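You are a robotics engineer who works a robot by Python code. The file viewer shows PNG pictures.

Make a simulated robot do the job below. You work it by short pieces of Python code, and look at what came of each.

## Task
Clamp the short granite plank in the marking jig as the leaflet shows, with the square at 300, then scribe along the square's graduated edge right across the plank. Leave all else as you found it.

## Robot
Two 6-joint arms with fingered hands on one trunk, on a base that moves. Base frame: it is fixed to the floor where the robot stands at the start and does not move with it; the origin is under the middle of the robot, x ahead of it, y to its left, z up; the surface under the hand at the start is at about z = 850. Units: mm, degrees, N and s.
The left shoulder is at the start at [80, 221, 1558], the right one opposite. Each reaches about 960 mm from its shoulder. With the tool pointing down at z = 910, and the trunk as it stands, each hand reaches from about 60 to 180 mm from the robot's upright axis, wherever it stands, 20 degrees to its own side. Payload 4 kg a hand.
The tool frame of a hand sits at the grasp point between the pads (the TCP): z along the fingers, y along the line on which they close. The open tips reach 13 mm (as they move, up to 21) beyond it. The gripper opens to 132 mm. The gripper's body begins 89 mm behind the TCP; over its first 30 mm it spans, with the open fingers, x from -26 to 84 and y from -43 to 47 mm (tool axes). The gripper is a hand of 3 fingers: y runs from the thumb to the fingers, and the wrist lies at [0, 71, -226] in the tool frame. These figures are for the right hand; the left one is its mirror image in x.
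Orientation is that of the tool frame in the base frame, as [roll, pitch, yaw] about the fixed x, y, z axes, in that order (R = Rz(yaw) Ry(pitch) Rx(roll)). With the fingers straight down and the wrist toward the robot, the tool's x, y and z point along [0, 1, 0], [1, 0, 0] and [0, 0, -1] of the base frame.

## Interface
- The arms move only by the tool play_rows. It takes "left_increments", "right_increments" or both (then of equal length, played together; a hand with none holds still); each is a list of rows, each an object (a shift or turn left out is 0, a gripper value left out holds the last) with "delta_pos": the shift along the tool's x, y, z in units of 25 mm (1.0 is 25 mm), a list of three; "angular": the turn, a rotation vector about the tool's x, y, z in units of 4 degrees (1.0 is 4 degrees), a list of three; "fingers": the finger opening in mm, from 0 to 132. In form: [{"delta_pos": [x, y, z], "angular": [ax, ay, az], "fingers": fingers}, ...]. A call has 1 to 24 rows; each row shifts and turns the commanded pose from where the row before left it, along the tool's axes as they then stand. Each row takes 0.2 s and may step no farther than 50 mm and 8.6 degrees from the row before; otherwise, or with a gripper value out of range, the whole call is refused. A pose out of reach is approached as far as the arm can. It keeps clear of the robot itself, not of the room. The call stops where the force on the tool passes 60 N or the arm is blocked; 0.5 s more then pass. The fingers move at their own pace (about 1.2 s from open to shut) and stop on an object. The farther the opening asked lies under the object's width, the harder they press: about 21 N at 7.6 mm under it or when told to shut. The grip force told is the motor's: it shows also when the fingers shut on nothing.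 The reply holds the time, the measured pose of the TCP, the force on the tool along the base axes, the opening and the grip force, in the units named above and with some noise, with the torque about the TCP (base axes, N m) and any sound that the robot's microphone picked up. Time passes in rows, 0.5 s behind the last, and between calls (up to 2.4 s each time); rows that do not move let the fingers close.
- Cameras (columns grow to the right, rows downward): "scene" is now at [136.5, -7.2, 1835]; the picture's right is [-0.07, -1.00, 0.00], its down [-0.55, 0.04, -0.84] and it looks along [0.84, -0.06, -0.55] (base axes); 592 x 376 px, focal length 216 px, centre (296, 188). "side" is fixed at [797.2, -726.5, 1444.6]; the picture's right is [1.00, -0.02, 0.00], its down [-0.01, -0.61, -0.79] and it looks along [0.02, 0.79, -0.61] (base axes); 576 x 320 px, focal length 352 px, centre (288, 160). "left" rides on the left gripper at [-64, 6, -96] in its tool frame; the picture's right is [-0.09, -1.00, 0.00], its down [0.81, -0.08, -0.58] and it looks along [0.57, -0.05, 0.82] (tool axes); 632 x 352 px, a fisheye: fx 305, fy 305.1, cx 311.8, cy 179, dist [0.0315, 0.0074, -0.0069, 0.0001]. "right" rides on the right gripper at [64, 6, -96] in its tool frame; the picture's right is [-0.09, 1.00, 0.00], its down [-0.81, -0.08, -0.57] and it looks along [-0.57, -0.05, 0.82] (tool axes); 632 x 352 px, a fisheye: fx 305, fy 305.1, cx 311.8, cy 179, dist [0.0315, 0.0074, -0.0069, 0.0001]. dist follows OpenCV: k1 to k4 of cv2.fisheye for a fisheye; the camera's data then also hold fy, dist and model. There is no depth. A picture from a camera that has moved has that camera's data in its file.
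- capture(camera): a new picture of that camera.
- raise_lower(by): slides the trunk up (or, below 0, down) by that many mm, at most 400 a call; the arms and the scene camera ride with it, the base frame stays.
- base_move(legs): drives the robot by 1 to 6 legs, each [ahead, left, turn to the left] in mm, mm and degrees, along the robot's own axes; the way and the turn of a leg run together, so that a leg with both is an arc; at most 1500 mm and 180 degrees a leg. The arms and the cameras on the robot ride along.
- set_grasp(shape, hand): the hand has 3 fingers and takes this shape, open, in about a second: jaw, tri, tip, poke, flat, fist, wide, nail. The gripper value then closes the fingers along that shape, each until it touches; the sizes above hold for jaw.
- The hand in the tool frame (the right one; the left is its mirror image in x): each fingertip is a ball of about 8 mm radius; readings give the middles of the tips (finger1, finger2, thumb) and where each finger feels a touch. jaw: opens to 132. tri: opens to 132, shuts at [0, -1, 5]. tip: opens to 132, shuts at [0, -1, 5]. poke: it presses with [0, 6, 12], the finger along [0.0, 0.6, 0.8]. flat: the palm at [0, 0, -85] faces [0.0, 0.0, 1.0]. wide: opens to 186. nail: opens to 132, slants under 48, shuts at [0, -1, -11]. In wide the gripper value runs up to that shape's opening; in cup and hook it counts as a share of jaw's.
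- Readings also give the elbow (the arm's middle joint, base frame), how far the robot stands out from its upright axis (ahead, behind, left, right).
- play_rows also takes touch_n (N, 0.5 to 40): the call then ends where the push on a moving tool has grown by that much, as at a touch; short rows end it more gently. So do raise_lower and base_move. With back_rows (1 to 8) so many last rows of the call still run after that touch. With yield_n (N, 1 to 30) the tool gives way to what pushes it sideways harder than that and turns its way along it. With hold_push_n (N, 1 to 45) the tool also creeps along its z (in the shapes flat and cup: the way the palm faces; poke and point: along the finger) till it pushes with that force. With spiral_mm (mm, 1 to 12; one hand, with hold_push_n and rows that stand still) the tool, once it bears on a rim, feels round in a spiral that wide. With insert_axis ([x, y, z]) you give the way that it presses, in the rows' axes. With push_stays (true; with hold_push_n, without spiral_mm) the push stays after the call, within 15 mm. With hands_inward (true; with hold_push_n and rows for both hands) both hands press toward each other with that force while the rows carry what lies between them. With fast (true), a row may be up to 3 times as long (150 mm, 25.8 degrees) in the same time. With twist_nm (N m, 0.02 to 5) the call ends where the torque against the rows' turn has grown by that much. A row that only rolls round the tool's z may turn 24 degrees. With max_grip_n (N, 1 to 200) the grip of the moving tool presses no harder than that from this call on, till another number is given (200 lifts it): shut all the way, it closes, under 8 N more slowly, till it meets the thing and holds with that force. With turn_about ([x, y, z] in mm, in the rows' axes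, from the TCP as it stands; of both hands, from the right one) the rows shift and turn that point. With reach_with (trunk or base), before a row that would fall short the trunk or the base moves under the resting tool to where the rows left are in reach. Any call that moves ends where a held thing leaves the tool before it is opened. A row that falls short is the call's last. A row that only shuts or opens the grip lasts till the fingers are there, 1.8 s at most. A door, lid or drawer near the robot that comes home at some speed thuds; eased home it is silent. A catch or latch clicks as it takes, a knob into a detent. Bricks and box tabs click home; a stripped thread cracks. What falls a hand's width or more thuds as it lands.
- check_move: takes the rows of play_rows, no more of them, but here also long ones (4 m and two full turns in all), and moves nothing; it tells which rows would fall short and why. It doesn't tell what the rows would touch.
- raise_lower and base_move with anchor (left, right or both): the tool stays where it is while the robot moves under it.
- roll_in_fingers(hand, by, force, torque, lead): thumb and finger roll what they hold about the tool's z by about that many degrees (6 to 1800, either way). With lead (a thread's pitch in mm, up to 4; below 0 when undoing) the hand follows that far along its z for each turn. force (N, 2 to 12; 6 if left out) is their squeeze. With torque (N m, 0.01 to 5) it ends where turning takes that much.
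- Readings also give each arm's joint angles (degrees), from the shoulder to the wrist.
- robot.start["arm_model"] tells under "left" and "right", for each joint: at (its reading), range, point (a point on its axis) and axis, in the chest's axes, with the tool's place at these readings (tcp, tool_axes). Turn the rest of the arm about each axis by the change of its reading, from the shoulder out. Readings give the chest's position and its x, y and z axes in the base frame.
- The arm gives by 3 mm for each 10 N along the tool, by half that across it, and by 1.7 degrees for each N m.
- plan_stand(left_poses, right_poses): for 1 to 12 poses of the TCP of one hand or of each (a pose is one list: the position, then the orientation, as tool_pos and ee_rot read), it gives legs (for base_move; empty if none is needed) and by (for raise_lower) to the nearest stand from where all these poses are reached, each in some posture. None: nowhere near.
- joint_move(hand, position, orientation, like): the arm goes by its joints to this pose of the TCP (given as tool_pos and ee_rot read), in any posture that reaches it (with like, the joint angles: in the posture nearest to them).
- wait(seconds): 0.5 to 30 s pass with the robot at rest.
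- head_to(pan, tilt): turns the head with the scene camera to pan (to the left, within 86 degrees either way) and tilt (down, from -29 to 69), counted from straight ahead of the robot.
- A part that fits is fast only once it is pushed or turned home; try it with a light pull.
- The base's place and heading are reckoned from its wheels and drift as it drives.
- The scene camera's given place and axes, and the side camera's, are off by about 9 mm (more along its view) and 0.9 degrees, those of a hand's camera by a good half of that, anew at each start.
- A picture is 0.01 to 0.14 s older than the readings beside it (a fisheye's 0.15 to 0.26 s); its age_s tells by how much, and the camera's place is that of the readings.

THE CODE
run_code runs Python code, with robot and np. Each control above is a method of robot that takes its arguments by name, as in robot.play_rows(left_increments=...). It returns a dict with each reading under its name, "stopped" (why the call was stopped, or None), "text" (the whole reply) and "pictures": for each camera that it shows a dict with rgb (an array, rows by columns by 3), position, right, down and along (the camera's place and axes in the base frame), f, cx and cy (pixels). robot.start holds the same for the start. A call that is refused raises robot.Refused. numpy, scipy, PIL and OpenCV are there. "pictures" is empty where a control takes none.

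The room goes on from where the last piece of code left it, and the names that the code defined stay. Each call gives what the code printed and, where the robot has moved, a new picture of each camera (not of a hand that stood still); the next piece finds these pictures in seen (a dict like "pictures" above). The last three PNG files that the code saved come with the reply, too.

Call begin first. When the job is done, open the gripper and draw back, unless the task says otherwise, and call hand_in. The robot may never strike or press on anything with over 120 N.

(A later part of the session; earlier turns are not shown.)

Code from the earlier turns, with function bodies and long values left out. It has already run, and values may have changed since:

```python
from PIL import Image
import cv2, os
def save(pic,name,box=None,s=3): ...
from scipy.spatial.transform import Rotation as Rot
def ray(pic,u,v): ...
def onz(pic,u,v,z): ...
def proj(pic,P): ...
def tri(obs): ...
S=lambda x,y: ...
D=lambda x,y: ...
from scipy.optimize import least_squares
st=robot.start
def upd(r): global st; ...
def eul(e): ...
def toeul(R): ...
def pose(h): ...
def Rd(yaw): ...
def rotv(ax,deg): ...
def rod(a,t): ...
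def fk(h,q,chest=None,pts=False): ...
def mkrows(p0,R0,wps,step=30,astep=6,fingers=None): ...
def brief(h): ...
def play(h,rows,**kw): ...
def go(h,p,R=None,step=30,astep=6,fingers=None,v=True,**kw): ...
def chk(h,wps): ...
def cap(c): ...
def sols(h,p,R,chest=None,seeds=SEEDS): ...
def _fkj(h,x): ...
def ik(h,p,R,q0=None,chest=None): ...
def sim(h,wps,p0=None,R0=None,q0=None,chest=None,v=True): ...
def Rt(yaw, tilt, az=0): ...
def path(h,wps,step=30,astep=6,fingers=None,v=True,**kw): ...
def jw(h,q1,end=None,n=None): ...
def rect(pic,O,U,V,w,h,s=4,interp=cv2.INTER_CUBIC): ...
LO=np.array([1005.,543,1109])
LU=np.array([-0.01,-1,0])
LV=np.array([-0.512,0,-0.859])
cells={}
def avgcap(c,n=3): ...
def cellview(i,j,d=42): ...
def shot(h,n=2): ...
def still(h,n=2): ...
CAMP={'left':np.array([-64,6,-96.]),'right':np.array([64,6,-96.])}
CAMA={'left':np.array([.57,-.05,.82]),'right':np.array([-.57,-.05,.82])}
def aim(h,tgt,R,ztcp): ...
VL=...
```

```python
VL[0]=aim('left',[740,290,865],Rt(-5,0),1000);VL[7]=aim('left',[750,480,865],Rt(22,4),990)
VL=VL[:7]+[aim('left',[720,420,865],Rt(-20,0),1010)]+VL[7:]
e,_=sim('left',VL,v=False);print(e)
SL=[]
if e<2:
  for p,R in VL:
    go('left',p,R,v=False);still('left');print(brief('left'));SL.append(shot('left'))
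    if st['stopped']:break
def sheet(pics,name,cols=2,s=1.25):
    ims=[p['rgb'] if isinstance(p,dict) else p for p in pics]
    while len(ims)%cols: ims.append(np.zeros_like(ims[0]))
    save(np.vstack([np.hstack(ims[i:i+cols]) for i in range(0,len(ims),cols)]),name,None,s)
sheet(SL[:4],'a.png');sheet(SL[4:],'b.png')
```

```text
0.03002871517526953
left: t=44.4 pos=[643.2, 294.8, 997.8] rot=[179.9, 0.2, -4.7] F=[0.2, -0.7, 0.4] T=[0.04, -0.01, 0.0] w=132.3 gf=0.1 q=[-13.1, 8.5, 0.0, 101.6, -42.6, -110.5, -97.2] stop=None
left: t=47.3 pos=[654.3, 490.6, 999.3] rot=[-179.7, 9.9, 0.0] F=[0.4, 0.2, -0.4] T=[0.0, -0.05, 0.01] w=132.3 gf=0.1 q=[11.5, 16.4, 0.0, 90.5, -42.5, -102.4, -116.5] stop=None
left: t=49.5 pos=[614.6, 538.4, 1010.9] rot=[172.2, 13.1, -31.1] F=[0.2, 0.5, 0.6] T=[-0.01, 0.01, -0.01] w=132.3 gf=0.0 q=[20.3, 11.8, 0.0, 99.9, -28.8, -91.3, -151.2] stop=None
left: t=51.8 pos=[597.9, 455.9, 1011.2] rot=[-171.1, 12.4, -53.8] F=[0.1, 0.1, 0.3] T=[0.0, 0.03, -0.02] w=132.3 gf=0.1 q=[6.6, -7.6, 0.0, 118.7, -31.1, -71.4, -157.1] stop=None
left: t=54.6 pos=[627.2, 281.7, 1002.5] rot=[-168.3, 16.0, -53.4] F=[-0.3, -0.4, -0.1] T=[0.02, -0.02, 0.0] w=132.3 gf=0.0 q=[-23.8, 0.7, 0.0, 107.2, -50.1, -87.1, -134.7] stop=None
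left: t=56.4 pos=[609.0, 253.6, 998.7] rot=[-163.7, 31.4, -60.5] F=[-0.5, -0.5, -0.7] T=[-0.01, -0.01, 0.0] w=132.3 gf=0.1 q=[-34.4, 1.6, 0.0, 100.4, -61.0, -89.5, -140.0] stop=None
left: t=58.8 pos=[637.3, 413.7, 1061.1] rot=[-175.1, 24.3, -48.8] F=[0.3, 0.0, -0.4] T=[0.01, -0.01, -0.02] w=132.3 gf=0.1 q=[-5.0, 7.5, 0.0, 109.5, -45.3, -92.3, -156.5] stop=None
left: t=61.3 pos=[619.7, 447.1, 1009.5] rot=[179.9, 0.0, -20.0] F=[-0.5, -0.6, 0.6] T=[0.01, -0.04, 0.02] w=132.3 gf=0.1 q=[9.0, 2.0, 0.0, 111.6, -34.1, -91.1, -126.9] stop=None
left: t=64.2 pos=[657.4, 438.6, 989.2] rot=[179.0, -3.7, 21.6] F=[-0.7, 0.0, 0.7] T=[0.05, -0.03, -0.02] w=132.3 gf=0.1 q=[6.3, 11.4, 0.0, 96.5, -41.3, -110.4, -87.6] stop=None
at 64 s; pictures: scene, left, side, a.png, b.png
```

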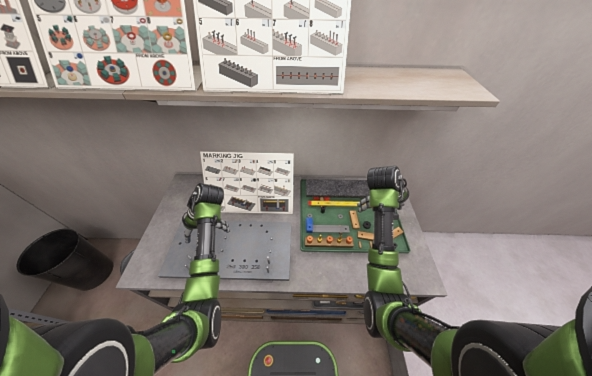

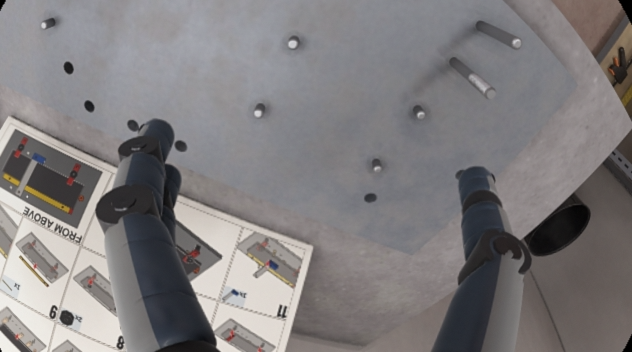

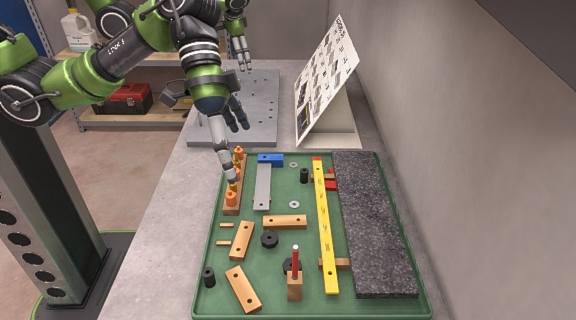

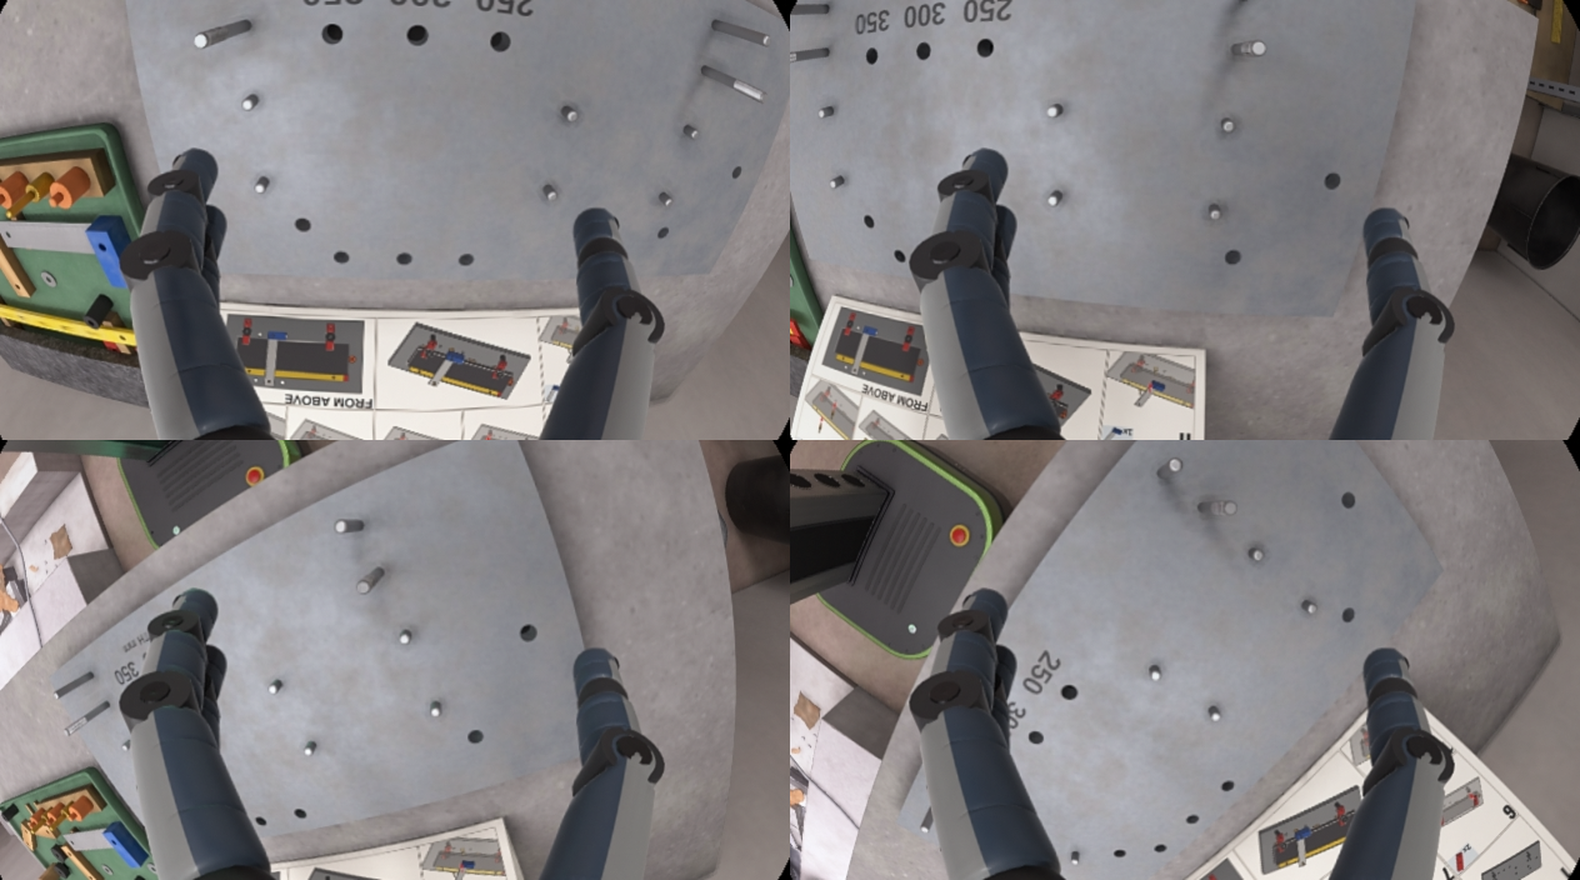

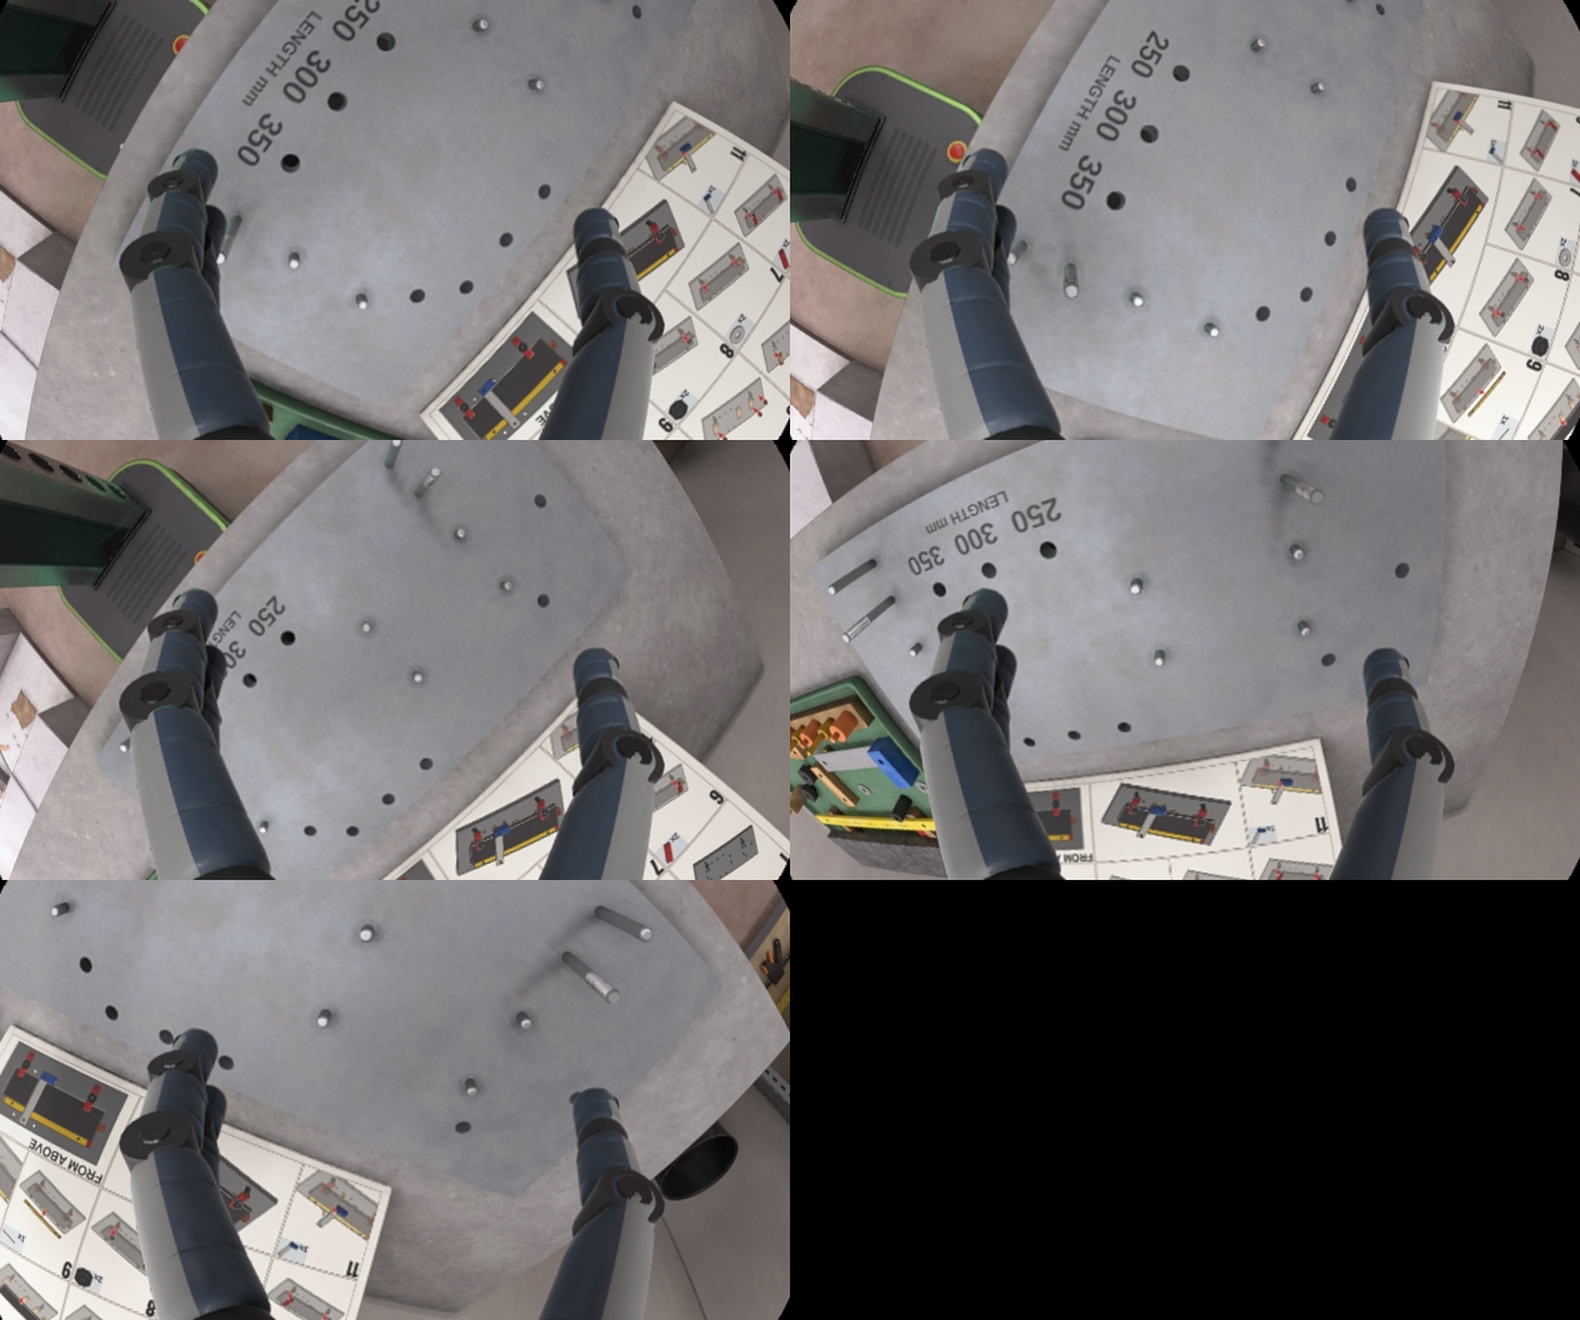

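```python
np.set_printoptions(precision=2,suppress=True)
for p in SL:
    Rc=np.array([p['right'],p['down'],p['along']]).T
    print(p['tR'].T@(p['position']-p['tp']),np.degrees(Rot.from_matrix(p['tR'].T@Rc).as_rotvec()))
raw={0:dict(n350=(332,34),n300=(417,35),n250=(500,42),sR=(302,225),f350=(341,257),f300=(404,259),f250=(466,260),sL=(663,233),sE=(737,172)),
1:dict(n350=(872,56),n300=(923,51),n250=(985,47),sR=(869,221),sL=(1232,257),sE=(1332,181)),
2:dict(sE=(528,633),sL=(475,737),f250=(300,814),f300=(261,821)),
3:dict(sE=(1348,500),sL=(1348,615),n250=(1069,692),n300=(1036,737),f250=(1228,786),f300=(1192,819),f350=(1160,848),sR=(1119,853)),
4:dict(n250=(386,42),n300=(337,101),n350=(291,163),sL=(637,12),f250=(544,191),f300=(506,240),f350=(466,287),sR=(417,296)),
5:dict(n250=(1181,73),n300=(1149,133),n350=(1116,201),sL=(1381,9),f250=(1351,185),f300=(1330,239),f350=(1306,294),sR=(1262,313)),
6:dict(sE=(540,501),sL=(543,601),n250=(288,638),n300=(250,680),f250=(426,764),f300=(388,799),f350=(352,831),sR=(310,831)),
7:dict(n250=(1048,550),n300=(989,570),n350=(939,589),sE=(1402,570),sL=(1328,660),f250=(1124,727),f300=(1074,735),f350=(1029,742)),
8:dict(sR=(85,965),f350=(111,1013),f250=(226,1062),sL=(463,1127))}
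def blob(pic,u,v,r=11,dark=True,frac=0.5):
    g=pic['rgb'].astype(np.float32).mean(2);k=4
    pt=cv2.getRectSubPix(g,(2*r+1,2*r+1),(float(round(u)),float(round(v))))
    pt=cv2.resize(pt,None,fx=k,fy=k,interpolation=cv2.INTER_CUBIC)
    if not dark: pt=-pt
    bg=np.median(np.r_[pt[0],pt[-1],pt[:,0],pt[:,-1]]);n=pt.shape[0];c=n//2
    fg=np.percentile(pt[c-3*k:c+3*k,c-3*k:c+3*k],70)
    m=(pt<fg+(bg-fg)*frac).astype(np.uint8)
    nl,lab=cv2.connectedComponents(m);ids=lab[c-2*k:c+2*k,c-2*k:c+2*k];ids=ids[ids>0]
    if len(ids)==0:return None
    m=(lab==np.bincount(ids).argmax()).astype(np.uint8)
    cn=max(cv2.findContours(m,cv2.RETR_EXTERNAL,cv2.CHAIN_APPROX_NONE)[0],key=len)
    M=cv2.moments(cv2.convexHull(cn))
    return ((M['m10']/M['m00']+.5)/k-.5-r+round(u),(M['m01']/M['m00']+.5)/k-.5-r+round(v),2*np.sqrt(M['m00']/np.pi)/k)
OBS=[]
for i,d in raw.items():
    for n,(x,y) in d.items():
        u=(x%790)/1.25;v=(y%440)/1.25
        b=blob(SL[i],u,v);OBS.append((i,n,b[0],b[1]))
def camfix(p,c):
    q=dict(p);Rc=np.array([p['right'],p['down'],p['along']]).T
    q['position']=p['position']+Rc@c[:3]
    R2=Rc@Rot.from_rotvec(np.radians(c[3:6])).as_matrix()
    q['right'],q['down'],q['along']=R2.T
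    if len(c)>6: q['f']=p['f']*(1+c[6]);q['fy']=p['fy']*(1+c[6])
    return q
def bundle(pics,OBS,X0=None,c0=None,nf=6):
    names=sorted({o[1] for o in OBS})
    X=np.array([tri([(pics[i],u,v) for i,n,u,v in OBS if n==m])[0] for m in names])
    def f(x):
        c=x[:nf];Xs=x[nf:].reshape(-1,3);ps=[camfix(p,c) for p in pics]
        return np.concatenate([proj(ps[i],Xs[names.index(n)])-[u,v] for i,n,u,v in OBS]+[c[:3]/30])
    s=least_squares(f,np.r_[np.zeros(nf),X.ravel()],loss='soft_l1',f_scale=0.5)
    cov=np.linalg.inv(s.jac.T@s.jac)*np.mean(s.fun**2)
    print('rms',np.sqrt(np.mean(s.fun**2)),'cal',s.x[:nf],'+-',np.sqrt(np.diag(cov))[:nf])
    return s.x[:nf],dict(zip(names,s.x[nf:].reshape(-1,3))),s.fun
cL,HX,res=bundle(SL,OBS)
for k,v in HX.items():print(k,v)
for i in range(9):print(i,np.mean([res[2*j:2*j+2] for j,o in enumerate(OBS) if o[0]==i],0))
c7,H7,_=bundle(SL,OBS,nf=7);print(c7[6]*100,H7['n300'])
```

```text
[-63.29   5.74 -95.27] [-26.6   29.11 -92.06]
[-63.96   5.3  -96.06] [-26.45  29.13 -91.94]
[-62.74   6.58 -96.49] [-26.45  29.25 -91.98]
[-64.88   4.06 -96.26] [-26.61  29.2  -91.99]
[-63.58   4.13 -96.97] [-26.54  29.14 -91.87]
[-63.7    5.2  -97.35] [-26.62  29.16 -92.12]
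[-63.52   5.3  -98.75] [-26.58  29.07 -91.97]
[-63.75   5.71 -96.69] [-26.33  28.94 -92.08]
[-63.55   5.93 -98.12] [-26.64  29.11 -92.09]
rms 0.6131273489388404 cal [ -6.72  -2.21 -11.91   0.03   0.24   0.13] +- [0.93 0.9  1.2  0.15 0.16 0.1 ]
f250 [767.38 351.42 870.73]
f300 [766.42 301.28 870.47]
f350 [766.07 251.08 870.18]
n250 [598.81 354.67 869.18]
n300 [597.88 304.35 869.29]
n350 [596.99 254.21 868.81]
sE [673.03 598.77 870.7 ]
sL [740.16 535.24 870.25]
sR [735.05 223.39 869.5 ]
0 [-0.17 -0.08]
1 [-0.86  0.39]
2 [ 1.16 -0.07]
3 [-0.54  0.11]
4 [-0.03  0.1 ]
5 [ 0.14 -0.11]
6 [-0.09 -0.35]
7 [0.64 0.51]
8 [ 0.49 -2.03]
rms 0.6147126414775869 cal [ -6.69  -2.3  -13.16   0.01   0.24   0.13   0.  ] +- [0.94 0.92 2.69 0.16 0.16 0.1  0.01]
0.37677710456038727 [597.82 304.39 869.36]
at 64 s; pictures: none, as the robot has not moved
```

```python
for k in range(6):
    r=robot.capture(camera='left');p=r['pictures']['left']
    print(r.get('time_s'),r.get('left_tool_pos'),r.get('left_ee_rot'),p['position'],p['age_s'],np.round(blob(p,370,198),2),r.get('chest position'))
    if k%2: r=upd(robot.wait(seconds=0.5));print('  w',r['left_tool_pos'],r['left_ee_rot'])
print(SL[8]['position'],SL[8]['tp'],blob(SL[8],370,198))
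print(r.keys())
```

```text
None None None [ 594.1  409.  1083.1] 0.22 [369.94 197.41  10.68] None
None None None [ 594.1  409.  1083.1] 0.22 [369.93 197.42  10.68] None
  w [657.3, 438.5, 989.1] [179.0, -3.7, 21.6]
None None None [ 594.   409.  1083.1] 0.231 [369.99 197.37  10.7 ] None
None None None [ 594.   409.  1083.1] 0.231 [369.98 197.37  10.68] None
  w [657.3, 438.5, 989.1] [179.0, -3.7, 21.6]
None None None [ 594.   409.  1083.1] 0.208 [369.9  197.44  10.64] None
None None None [ 594.   409.  1083.1] 0.208 [369.91 197.46  10.62] None
  w [657.3, 438.5, 989.1] [179.0, -3.7, 21.6]
[ 594.1  409.  1083.1] [657.4 438.6 989.2] (369.9412865497076, 197.44868421052632, np.float64(10.648844864724785))
dict_keys(['stopped', 'text', 'time_s', 'left_tool_pos', 'left_ee_rot', 'left_force', 'left_mean force', 'left_torque', 'left_grip_width', 'left_grip_force', 'left_shape', 'left_fingertips', 'left_joint angles', 'left_elbow', 'right_tool_pos', 'right_ee_rot', 'right_force', 'right_mean force', 'right_torque', 'right_grip_width', 'right_grip_force', 'right_shape', 'right_fingertips', 'right_joint angles', 'right_elbow', 'trunk travel left (down, up)', 'robot x, y, heading', 'stands out', 'chest position', 'chest axes', 'head pan, tilt', 'pictures'])
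at 66 s; pictures: scene, side
```

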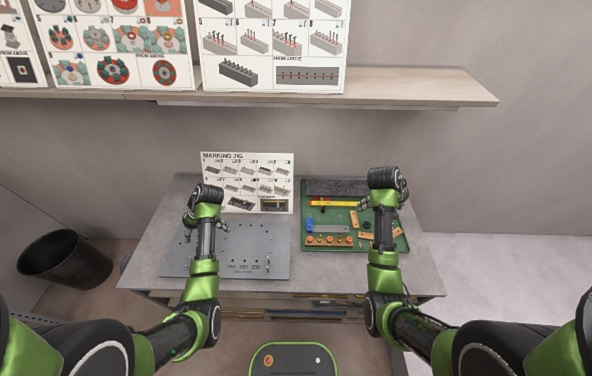

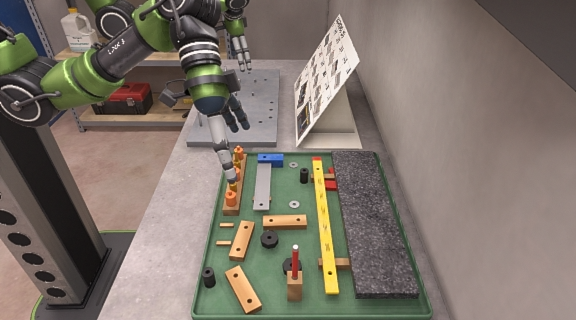

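```python
RCN={'left':Rot.from_rotvec(np.radians([-26.55,29.13,-92.0])).as_matrix()}
def fromtool(p):
    q=dict(p);h=p['h'];q['position']=p['tp']+p['tR']@CAMP[h]
    q['right'],q['down'],q['along']=(p['tR']@RCN[h]).T
    return q
cT,HT,res=bundle([fromtool(p) for p in SL],OBS)
for k,v in HT.items():print(k,v)
for i in range(9):print(i,np.mean([res[2*j:2*j+2] for j,o in enumerate(OBS) if o[0]==i],0), SL[i]['position']-fromtool(SL[i])['position'])
```

```text
rms 0.39636609232878656 cal [ -4.58  -2.36 -14.35   0.05  -0.04   0.2 ] +- [0.52 0.53 0.64 0.09 0.09 0.05]
f250 [765.19 351.98 872.52]
f300 [764.18 302.   872.54]
f350 [763.32 251.99 872.34]
n250 [597.09 355.55 872.31]
n300 [596.1  305.5  872.45]
n350 [595.12 255.6  872.76]
sE [671.81 599.08 872.37]
sL [738.49 535.3  872.01]
sR [732.29 224.53 871.98]
0 [-0.16 -0.07] [ 0.73  0.2  -0.73]
1 [-0.09 -0.17] [0.05 0.7  0.06]
2 [0.16 0.31] [ 0.9  -1.13  0.26]
3 [ 0.12 -0.03] [1.07 1.71 0.73]
4 [0.54 0.29] [1.78 0.35 1.17]
5 [-0.32 -0.48] [ 0.86 -0.72  1.15]
6 [-0.84  0.42] [ 1.4  -0.89  2.36]
7 [ 0.42 -0.17] [0.34 0.19 0.69]
8 [0.21 0.1 ] [0.26 0.21 2.14]
at 66 s; pictures: none, as the robot has not moved
```

```python
def mix(p,a,b):
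    q=fromtool(p);q['position']=q['position']+a*(p['position']-q['position'])
    R0=np.array([q['right'],q['down'],q['along']]).T;R1=np.array([p['right'],p['down'],p['along']]).T
    R=R0@Rot.from_rotvec(b*Rot.from_matrix(R0.T@R1).as_rotvec()).as_matrix()
    q['right'],q['down'],q['along']=R.T
    return q
for a,b in((0,1),(0,.5),(.3,0),(-.3,0),(.5,.5),(0,-.5)):
    print(a,b,end=' ');c,H,_=bundle([mix(p,a,b) for p in SL],OBS);print('   ',H['n300'])
CAL={'left':cT}
def cal(p): return camfix(fromtool(p),CAL[p['h']])
C=[cal(p) for p in SL]
tops={0:dict(studR=(201,40),pRn=(249,103),pRf=(260,186),pMn=(572,116),pMf=(552,194),pLn=(694,133),pLf=(668,200)),
1:dict(pRn=(823,113),pRf=(835,183),pMn=(1053,112),pMf=(1054,200),pLn=(1228,126),pLf=(1216,213),studL=(1259,48)),
2:dict(postL=(342,527),studL=(363,587),pLn=(405,638),pLf=(435,710),pMn=(274,688),pMf=(309,749),postR=(58,693),studR=(68,733)),
3:dict(postL=(1175,465),studL=(1230,508),pLn=(1258,555),pLf=(1311,608),pMn=(1156,675),pMf=(1216,715)),
4:dict(pRn=(294,262),pRf=(363,302),pMn=(483,24),pMf=(539,85)),
5:dict(studR=(1072,290),pRn=(1138,301),pRf=(1214,331)),
7:dict(postR=(833,591),studR=(847,639),studL=(1317,496),pLn=(1298,553),pMn=(1135,588),pMf=(1159,659)),
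8:dict(postL=(646,934),studL=(614,997),pLn=(526,1022),pLf=(472,1088),pMn=(366,934),pMf=(323,1020))}
PL=dict(HT)
for n in sorted({k for d in tops.values() for k in d}):
    ob=[(C[i],(d[n][0]%790+.5)/1.25-.5,(d[n][1]%440+.5)/1.25-.5) for i,d in tops.items() if n in d]
    X,rs=tri(ob);PL[n]=X;print(n,X,np.abs(rs).max())
```

```text
0 1 rms 0.4323071037392147 cal [ -4.43  -2.87 -14.06  -0.04  -0.07   0.14] +- [0.6  0.61 0.82 0.1  0.11 0.06]
    [596.02 305.33 871.49]
0 0.5 rms 0.37399232787726927 cal [ -4.44  -2.66 -14.11  -0.    -0.07   0.16] +- [0.49 0.5  0.62 0.08 0.09 0.05]
    [596.08 305.42 871.93]
0.3 0 rms 0.36276259619179496 cal [ -5.32  -2.26 -14.14   0.04   0.06   0.22] +- [0.46 0.47 0.57 0.08 0.08 0.05]
    [596.52 305.24 871.88]
-0.3 0 rms 0.4985108052320045 cal [ -3.72  -2.47 -14.31   0.06  -0.16   0.18] +- [0.69 0.75 0.87 0.13 0.12 0.07]
    [595.74 305.8  872.82]
0.5 0.5 rms 0.366695721801314 cal [ -5.59  -2.46 -13.43   0.     0.09   0.17] +- [0.48 0.48 0.6  0.08 0.08 0.05]
    [596.91 304.98 870.91]
0 -0.5 rms 0.4872637548446251 cal [ -4.45  -2.28 -14.42   0.06  -0.05   0.21] +- [0.67 0.69 0.85 0.11 0.12 0.07]
    [596.18 305.64 872.77]
pLf [699.87 516.08 881.15] 1.1
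pLn [640.15 517.17 881.67] 0.7
pMf [698.25 405.84 880.99] 0.9
pMn [638.24 406.89 881.84] 0.8
pRf [694.71 200.44 880.39] 1.1
pRn [634.45 201.69 881.24] 0.9
postL [557.32 518.99 922.57] 0.9
postR [551.01 200.49 919.91] 1.7
studL [592.1  518.35 933.71] 1.1
studR [586.82 203.16 934.29] 1.5
at 66 s; pictures: none, as the robot has not moved
```

```python
go('left',[640,450,1060],Rt(-10,10))
RCN['right']=None
p=shot('right');Rc=np.array([p['right'],p['down'],p['along']]).T
print(np.degrees(Rot.from_matrix(p['tR'].T@Rc).as_rotvec()),p['tR'].T@(p['position']-p['tp']))
VR=[aim('right',t,R,z) for t,R,z in [([770,-250,865],Rt(185,0),1040),([760,-80,865],Rt(195,0),1000),([720,-60,865],Rt(230,15,-90),1000),([860,-40,865],Rt(230,15,-90),1000),([920,-30,865],Rt(190,0),1000),([920,-200,865],Rt(180,-5),1040),([820,-280,865],Rt(235,10,-90),1050),([700,-280,865],Rt(235,15,-90),1040),([740,-330,865],Rt(185,-10),1040)]]
e,_=sim('right',VR)
```

```text
left: t=67.4 pos=[639.9, 449.5, 1060.3] rot=[-178.5, -10.0, -9.9] F=[-0.7, -0.6, -0.2] T=[-0.01, -0.03, 0.0] w=132.3 gf=0.0 q=[9.2, 3.3, 0.0, 118.0, -35.8, -95.0, -117.3] stop=None
[-26.43 -28.99  92.  ] [ 64.87   6.04 -96.61]
[ 645.18 -250.36 1040.  ] err 0.0 [   8.37    9.39    0.    107.78  -39.92 -102.76 -117.46]
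[ 664.62  -97.19 1000.  ] err 0.0 [ -11.98    9.42    0.    100.76  -41.31 -103.64 -105.4 ]
[ 657.69  -88.87 1000.  ] err 0.0 [ -19.15    4.36    0.    103.77  -46.67  -86.83 -131.56]
[ 797.69  -68.87 1000.  ] err 0.0 [ -16.24   26.09    0.     73.43  -46.51  -78.86 -127.23]
[ 823.49  -38.81 1000.  ] err 0.0 [-14.21  38.54   0.    55.81 -40.1  -96.23 -89.49]
[ 817.18 -190.06 1040.  ] err 0.0 [   0.12   40.04    0.     59.65  -40.94 -101.33  -99.57]
[ 741.7 -342.7 1050. ] err 0.1 [  17.48   18.33    0.     95.27  -19.55  -71.45 -166.29]
[ 627.7 -322.9 1040. ] err 0.0 [  17.07    0.04    0.    115.91  -23.45  -71.68 -168.23]
[ 656.29 -330.36 1040.  ] err 0.0 [  16.87   18.87    0.     94.14  -40.46 -101.5  -127.88]
at 67 s; pictures: scene, left, side
```

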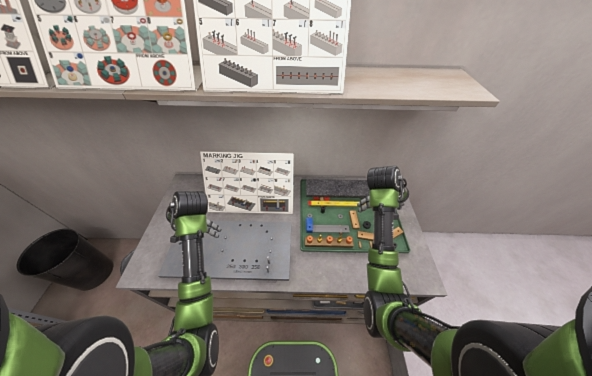

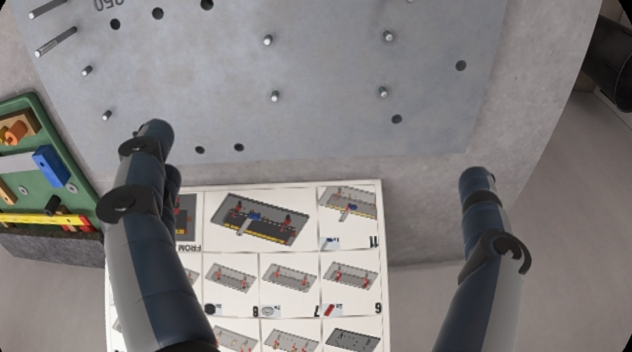

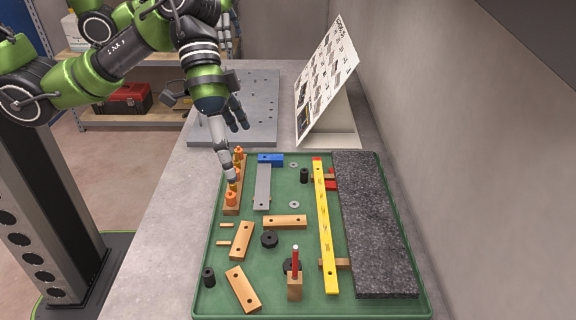

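```python
RCN['right']=Rot.from_rotvec(np.radians([-26.55,-29.13,92.0])).as_matrix()
SR=[]
for p,R in VR:
    go('right',p,R,v=False);upd(robot.wait(seconds=0.5));SR.append(shot('right'))
    if st['stopped']:print(brief('right'));break
sheet(SR[:4],'a.png');sheet(SR[4:8],'b.png');sheet(SR[8:],'c.png',1)
```

```text
at 88 s; pictures: scene, right, side, a.png, b.png, c.png
```

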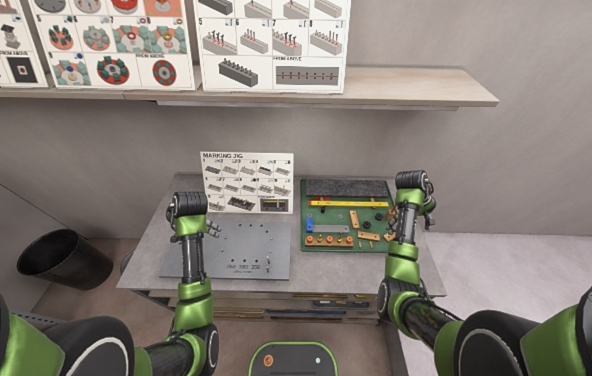

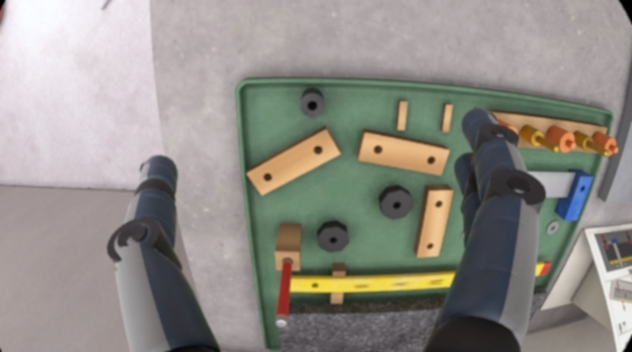

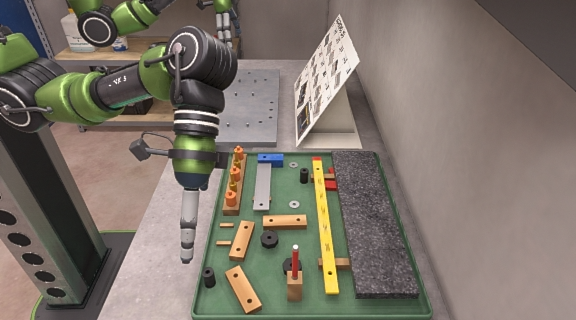

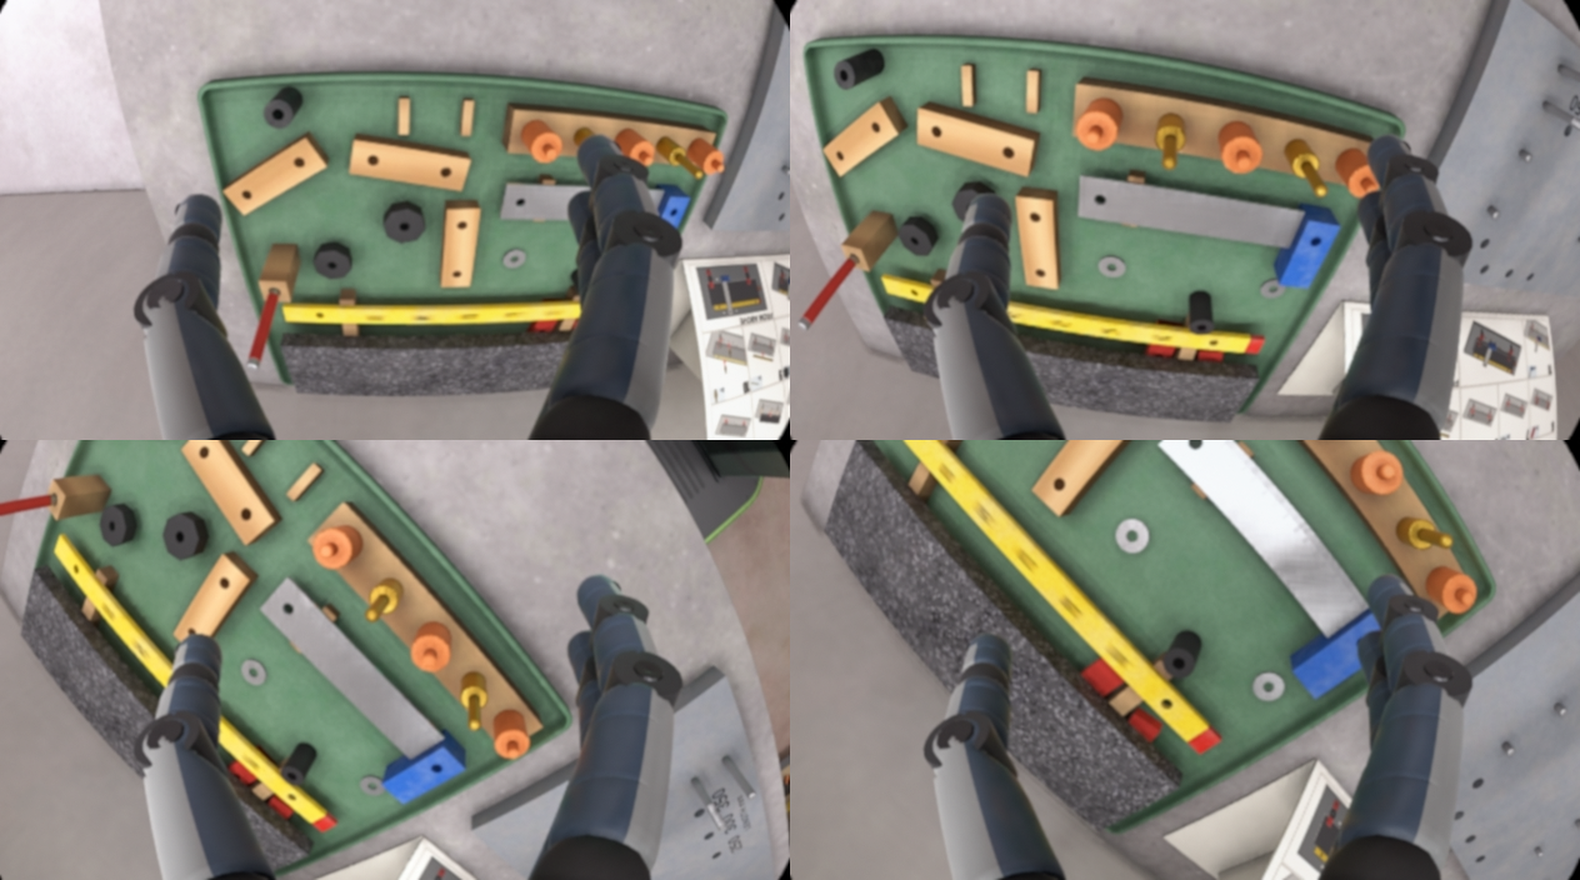

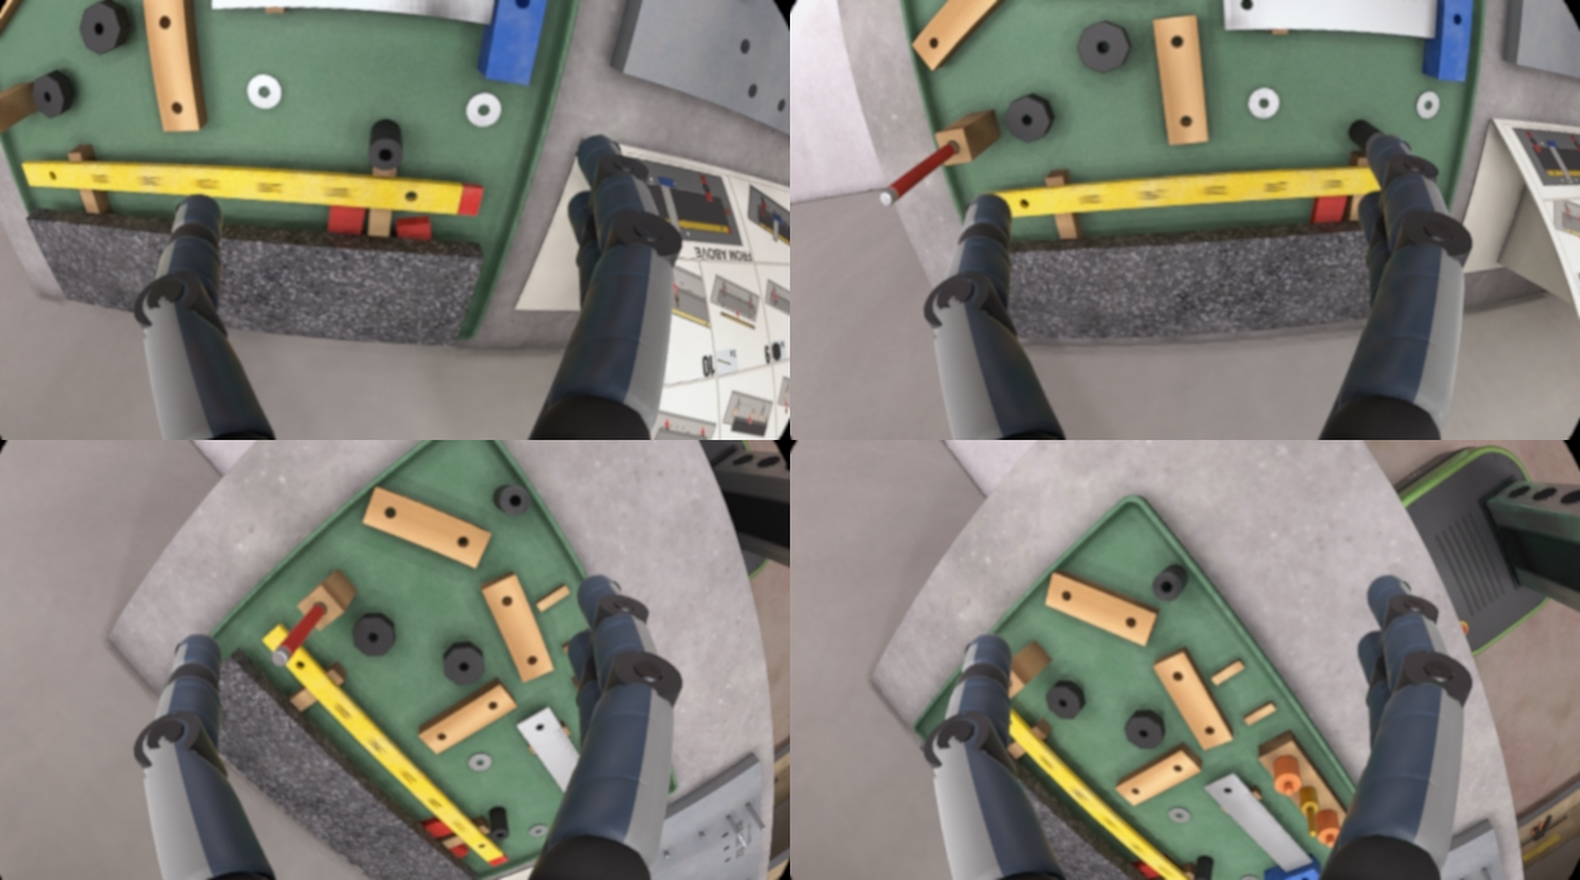

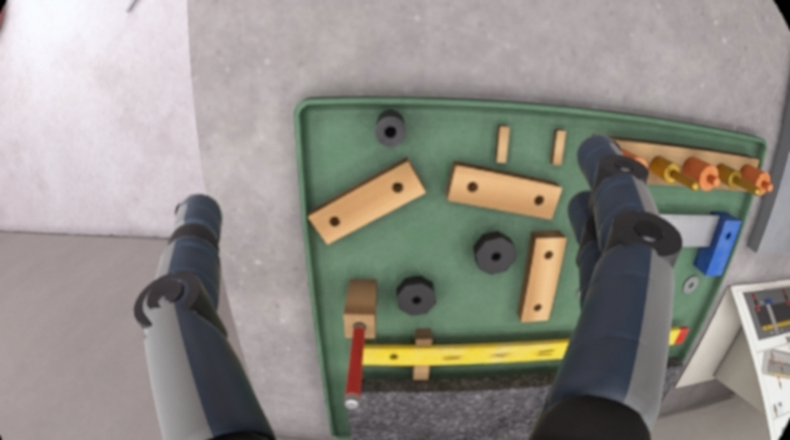

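```python
rawR={0:dict(b1n=(299,162),b1f=(247,193),b2r=(373,160),b2l=(446,172),b3n=(462,223),b3f=(457,273),sqB=(520,202),ruR=(319,315),sqS=(674,212)),
1:dict(b1n=(876,127),b1f=(840,156),b2r=(936,132),b2l=(1008,152),b3n=(1037,218),b3f=(1040,272),sqB=(1100,199),sqS=(1316,241),ruL=(1214,343),ruR=(914,292)),
2:dict(b2r=(204,452),b2l=(246,514),b3n=(224,583),sqB=(288,608),sqS=(436,769),ruR=(76,568)),
3:dict(b3f=(1059,484),ruL=(1167,703)),
4:dict(b3n=(165,23),b3f=(177,108),ruL=(411,196),ruR=(53,176)),
5:dict(b1f=(933,43),b3n=(1177,41),b3f=(1186,121),ruR=(1024,203),sqS=(1457,19)),
6:dict(b1f=(390,513),b1n=(463,542),b2r=(507,601),b2l=(532,660),b3n=(493,705),b3f=(442,736),sqB=(540,727),ruR=(300,664),ruL=(481,846)),
7:dict(b1f=(1066,596),b1n=(1138,622),b2r=(1178,676),b2l=(1210,730),b3n=(1180,768),b3f=(1135,791),sqB=(1228,790)),
8:dict(b1n=(398,187),b1f=(334,221),b2r=(472,187),b2l=(539,200),b3n=(548,255),b3f=(538,307),ruR=(393,356),sqS=(729,235))}
OBR=[]
for i,d in rawR.items():
    for n,(x,y) in d.items():
        u=(x%790+.5)/1.25-.5;v=(y%440+.5)/1.25-.5
        b=blob(SR[i],u,v,r=6,frac=0.35)
        if b and np.hypot(b[0]-u,b[1]-v)<1.5: u,v=b[:2]
        OBR.append((i,n,u,v))
cR,TR,res=bundle([fromtool(p) for p in SR],OBR);CAL['right']=cR
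for k,v in TR.items():print(k,v)
for i in range(9):print(i,np.mean([res[2*j:2*j+2] for j,o in enumerate(OBR) if o[0]==i],0))
CR=[cal(p) for p in SR]
more=dict(k1={0:(332,263),1:(914,237),2:(114,525),4:(51,97),5:(1027,120),6:(373,636),7:(1063,702),8:(416,299)},
k2={0:(404,226),2:(180,536),4:(99,29),5:(1103,47),6:(464,665),7:(1145,732),8:(496,257)},
w1={0:(513,259),1:(1111,267),2:(253,672),3:(1132,536),4:(264,91),5:(1264,103),6:(480,762),7:(1179,815)},
w2={1:(1273,288),2:(371,785),3:(1268,686),4:(484,110),5:(1428,104),6:(538,831),8:(690,285)},
sl1={0:(279,114),1:(846,74),6:(515,500),7:(1167,587),8:(390,131)},
sl2={1:(1201,321),2:(292,772),3:(1180,662),4:(385,155)},
o1={0:(548,151),1:(1095,132),2:(327,550),3:(1387,472)},o2={0:(645,154),1:(1245,156),2:(429,654),3:(1462,594)},o3={0:(717,163),2:(511,745),8:(766,183)},
br1={1:(1169,162),2:(372,615),3:(1446,541),8:(694,184)},br2={0:(698,173),1:(1321,190),2:(475,723)},
scrtop={0:(255,362),1:(805,323),5:(887,198),6:(281,658),8:(352,403)},scrhole={0:(275,293),1:(856,260),5:(955,148),6:(320,608),8:(359,327),2:(57,500)},
rule0n={1:(1264,338),2:(336,821),3:(1222,741),4:(482,187)},rule1n={0:(285,304),1:(883,275),2:(62,535),4:(24,162),6:(277,625)})
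for n,d in more.items():
    X,rs=tri([(CR[i],(x%790+.5)/1.25-.5,(y%440+.5)/1.25-.5) for i,(x,y) in d.items()]);TR[n]=X;print(n,X,np.abs(rs).max())
```

```text
rms 0.8812455413559409 cal [-3.25  2.79 -8.53 -0.11  0.33  0.04] +- [1.79 2.08 2.8  0.33 0.29 0.15]
b1f [ 741.59 -380.41  867.59]
b1n [ 712.1  -328.75  867.47]
b2l [ 722.02 -209.18  868.03]
b2r [ 711.25 -268.13  867.99]
b3f [ 836.16 -189.44  866.85]
b3n [ 775.1  -190.17  867.92]
ruL [894.   -21.14 872.92]
ruR [ 889.02 -331.69  873.79]
sqB [ 752.13 -139.7   865.48]
sqS [752.6   27.46 879.85]
0 [ 1.15 -0.17]
1 [-0.24  0.02]
2 [-0.23  0.62]
3 [ 0.93 -0.68]
4 [ 0.38 -0.42]
5 [-0.61  0.74]
6 [0.79 0.16]
7 [-1.76 -0.55]
8 [-0.42 -0.01]
k1 [ 819.02 -310.98  869.17] 1.8
k2 [ 772.96 -242.48  872.17] 2.2
w1 [ 828.79 -127.39  853.48] 1.6
w2 [831.17  23.58 853.59] 1.8
sl1 [ 663.39 -333.67  886.73] 1.5
sl2 [861.49 -41.04 876.25] 1.2
o1 [ 683.69 -119.38  915.12] 82.4
o2 [687.35 -36.9  910.61] 75.6
o3 [681.96  23.94 911.15] 0.4
br1 [687.03 -76.48 931.45] 87.1
br2 [685.56 -11.34 925.28] 0.9
scrtop [ 822.57 -360.07  985.49] 1.8
scrhole [ 823.15 -360.41  904.42] 1.8
rule0n [884.73  30.14 869.22] 2.1
rule1n [ 878.84 -371.72  869.95] 1.3
at 88 s; pictures: none, as the robot has not moved
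```

```python
for a,b in((1,1),(0,1),(1,0),(.5,0),(.5,.5),(-.5,0),(2,2),(-1,-1)):
    print(a,b,end=' ');c,H,_=bundle([mix(p,a,b) for p in SR],OBR);print('   ',H['b2l'],np.linalg.norm(H['ruL']-H['ruR']))
for p in SR:
    Rc=np.array([p['right'],p['down'],p['along']]).T
    print(p['position']-fromtool(p)['position'],np.degrees(Rot.from_matrix(Rc@(p['tR']@RCN['right']).T).as_rotvec()))
```

```text
1 1 rms 0.7315797328675346 cal [-3.68  2.26 -8.45 -0.34  0.38  0.09] +- [1.26 1.7  2.13 0.28 0.2  0.11]
    [ 722.96 -208.99  868.04] 310.7550750057171
0 1 rms 0.8816877067784882 cal [ -3.43   2.53 -10.96  -0.39   0.32   0.02] +- [1.82 2.14 2.79 0.35 0.29 0.15]
    [ 722.05 -209.45  870.24] 310.1729570260589
1 0 rms 0.7411812876548112 cal [-3.41  2.62 -5.71 -0.02  0.37  0.13] +- [1.31 1.65 2.16 0.27 0.21 0.11]
    [ 723.1  -208.7   865.49] 311.300389762056
0.5 0 rms 0.7846687097501645 cal [-3.36  2.54 -7.23 -0.1   0.36  0.08] +- [1.44 1.71 2.35 0.28 0.23 0.13]
    [ 722.5  -208.96  866.83] 310.90416488648566
0.5 0.5 rms 0.7784185761263394 cal [-3.5   2.42 -8.46 -0.24  0.36  0.06] +- [1.42 1.74 2.31 0.29 0.23 0.13]
    [ 722.53 -209.1   867.97] 310.64488215872603
-0.5 0 rms 1.020798930787975 cal [-2.98  3.61 -9.78 -0.03  0.28  0.02] +- [2.31 2.73 3.38 0.43 0.37 0.18]
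    [ 721.63 -209.35  869.22] 310.2961282928265
2 2 rms 0.8344076387707005 cal [-4.02  1.05 -7.71 -0.67  0.39  0.13] +- [1.65 2.2  2.76 0.33 0.27 0.14]
    [ 723.87 -208.67  867.89] 311.00488185846
-1 -1 rms 1.212176929465916 cal [-2.52  4.7  -8.65  0.34  0.24  0.03] +- [2.93 3.53 4.2  0.55 0.48 0.21]
    [ 721.18 -209.24  868.07] 310.5544974379832
[-0.05  1.56 -0.48] [-0.06  0.01  0.07]
[ 0.66 -0.22 -0.63] [ 0.02 -0.05  0.05]
[-0.6   0.91  2.14] [-0.15  0.02  0.02]
[-0.76  0.97  1.39] [-0.06 -0.05 -0.11]
[-0.05  1.24 -0.72] [-0.   -0.13  0.03]
[ 0.46 -0.07  0.86] [ 0.09 -0.01 -0.04]
[-0.05  0.15  0.44] [-0.06  0.    0.11]
[ 0.01 -0.03  0.93] [-0.11 -0.   -0.06]
[ 0.64  0.34 -0.66] [-0.01  0.05 -0.09]
at 88 s; pictures: none, as the robot has not moved
```

```python
CAL['right']=np.array([-3.5,2.42,-8.46,-0.24,0.36,0.06]);CAL['left']=np.array([-5.59,-2.46,-13.43,0,0.09,0.17])
def cal(p): return camfix(mix(p,.5,.5),CAL[p['h']])
C=[cal(p) for p in SL];CR=[cal(p) for p in SR]
def top(pic,cx,cy,z,hw=60,hh=60,s=6,grid=10,marks=(),circ=(),lines=()):
    # up = +x, left = +y
    im=rect(pic,[cx+hh,cy+hw,z],[0,-1,0],[-1,0,0],2*hw,2*hh,s).copy()
    f=lambda x,y:(int(round((cy+hw-y)*s*16)),int(round((cx+hh-x)*s*16)))
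    if grid:
        for y in np.arange(np.ceil((cy-hw)/grid)*grid,cy+hw,grid):
            u=int(round((cy+hw-y)*s));cv2.line(im,(u,0),(u,8),(255,255,0),1)
            if y%(2*grid)==0:cv2.putText(im,'%d'%y,(u-14,22),0,.42,(255,255,0),1,cv2.LINE_AA)
            for x in np.arange(np.ceil((cx-hh)/grid)*grid,cx+hh,grid):
                cv2.circle(im,f(x,y),12,(0,255,255),-1,cv2.LINE_AA,4)
        for x in np.arange(np.ceil((cx-hh)/grid)*grid,cx+hh,grid):
            v=int(round((cx+hh-x)*s));cv2.line(im,(0,v),(8,v),(255,255,0),1)
            if x%(2*grid)==0:cv2.putText(im,'%d'%x,(10,v+4),0,.42,(255,255,0),1,cv2.LINE_AA)
    for m in marks:
        u,v=f(m[0],m[1]);cv2.line(im,(u-90,v),(u+90,v),(255,0,255),1,cv2.LINE_AA,4);cv2.line(im,(u,v-90),(u,v+90),(255,0,255),1,cv2.LINE_AA,4)
    for m in circ: cv2.circle(im,f(m[0],m[1]),int(m[2]*s*16),(255,0,255),1,cv2.LINE_AA,4)
    for a,b in lines: cv2.line(im,f(a[0],a[1]),f(b[0],b[1]),(255,0,255),1,cv2.LINE_AA,4)
    return im
def sv(im,n): Image.fromarray(im).save(n)
sv(top(CR[8],770,-290,868,130,140,5),'a.png')
sv(top(CR[3],850,-50,868,140,140,5),'b.png')
sv(top(CR[2],740,-50,880,130,110,5),'c.png')
for n in('n300','sR','sE'):
  for i,m,u,v in OBS:
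    if m==n and i in(0,4,2):
        b=blob(SL[i],u,v);d=PL[n]-C[i]['position'];r=np.linalg.norm(d);print(n,b[2]*r/305/np.sqrt(-d[2]/r))
```

```text
n300 12.313397790440128
n300 12.038352995984486
sR 11.974694408243952
sR 12.08545877644115
sE 13.568505219907438
sE 12.625581375304177
at 88 s; pictures: a.png, b.png, c.png
```

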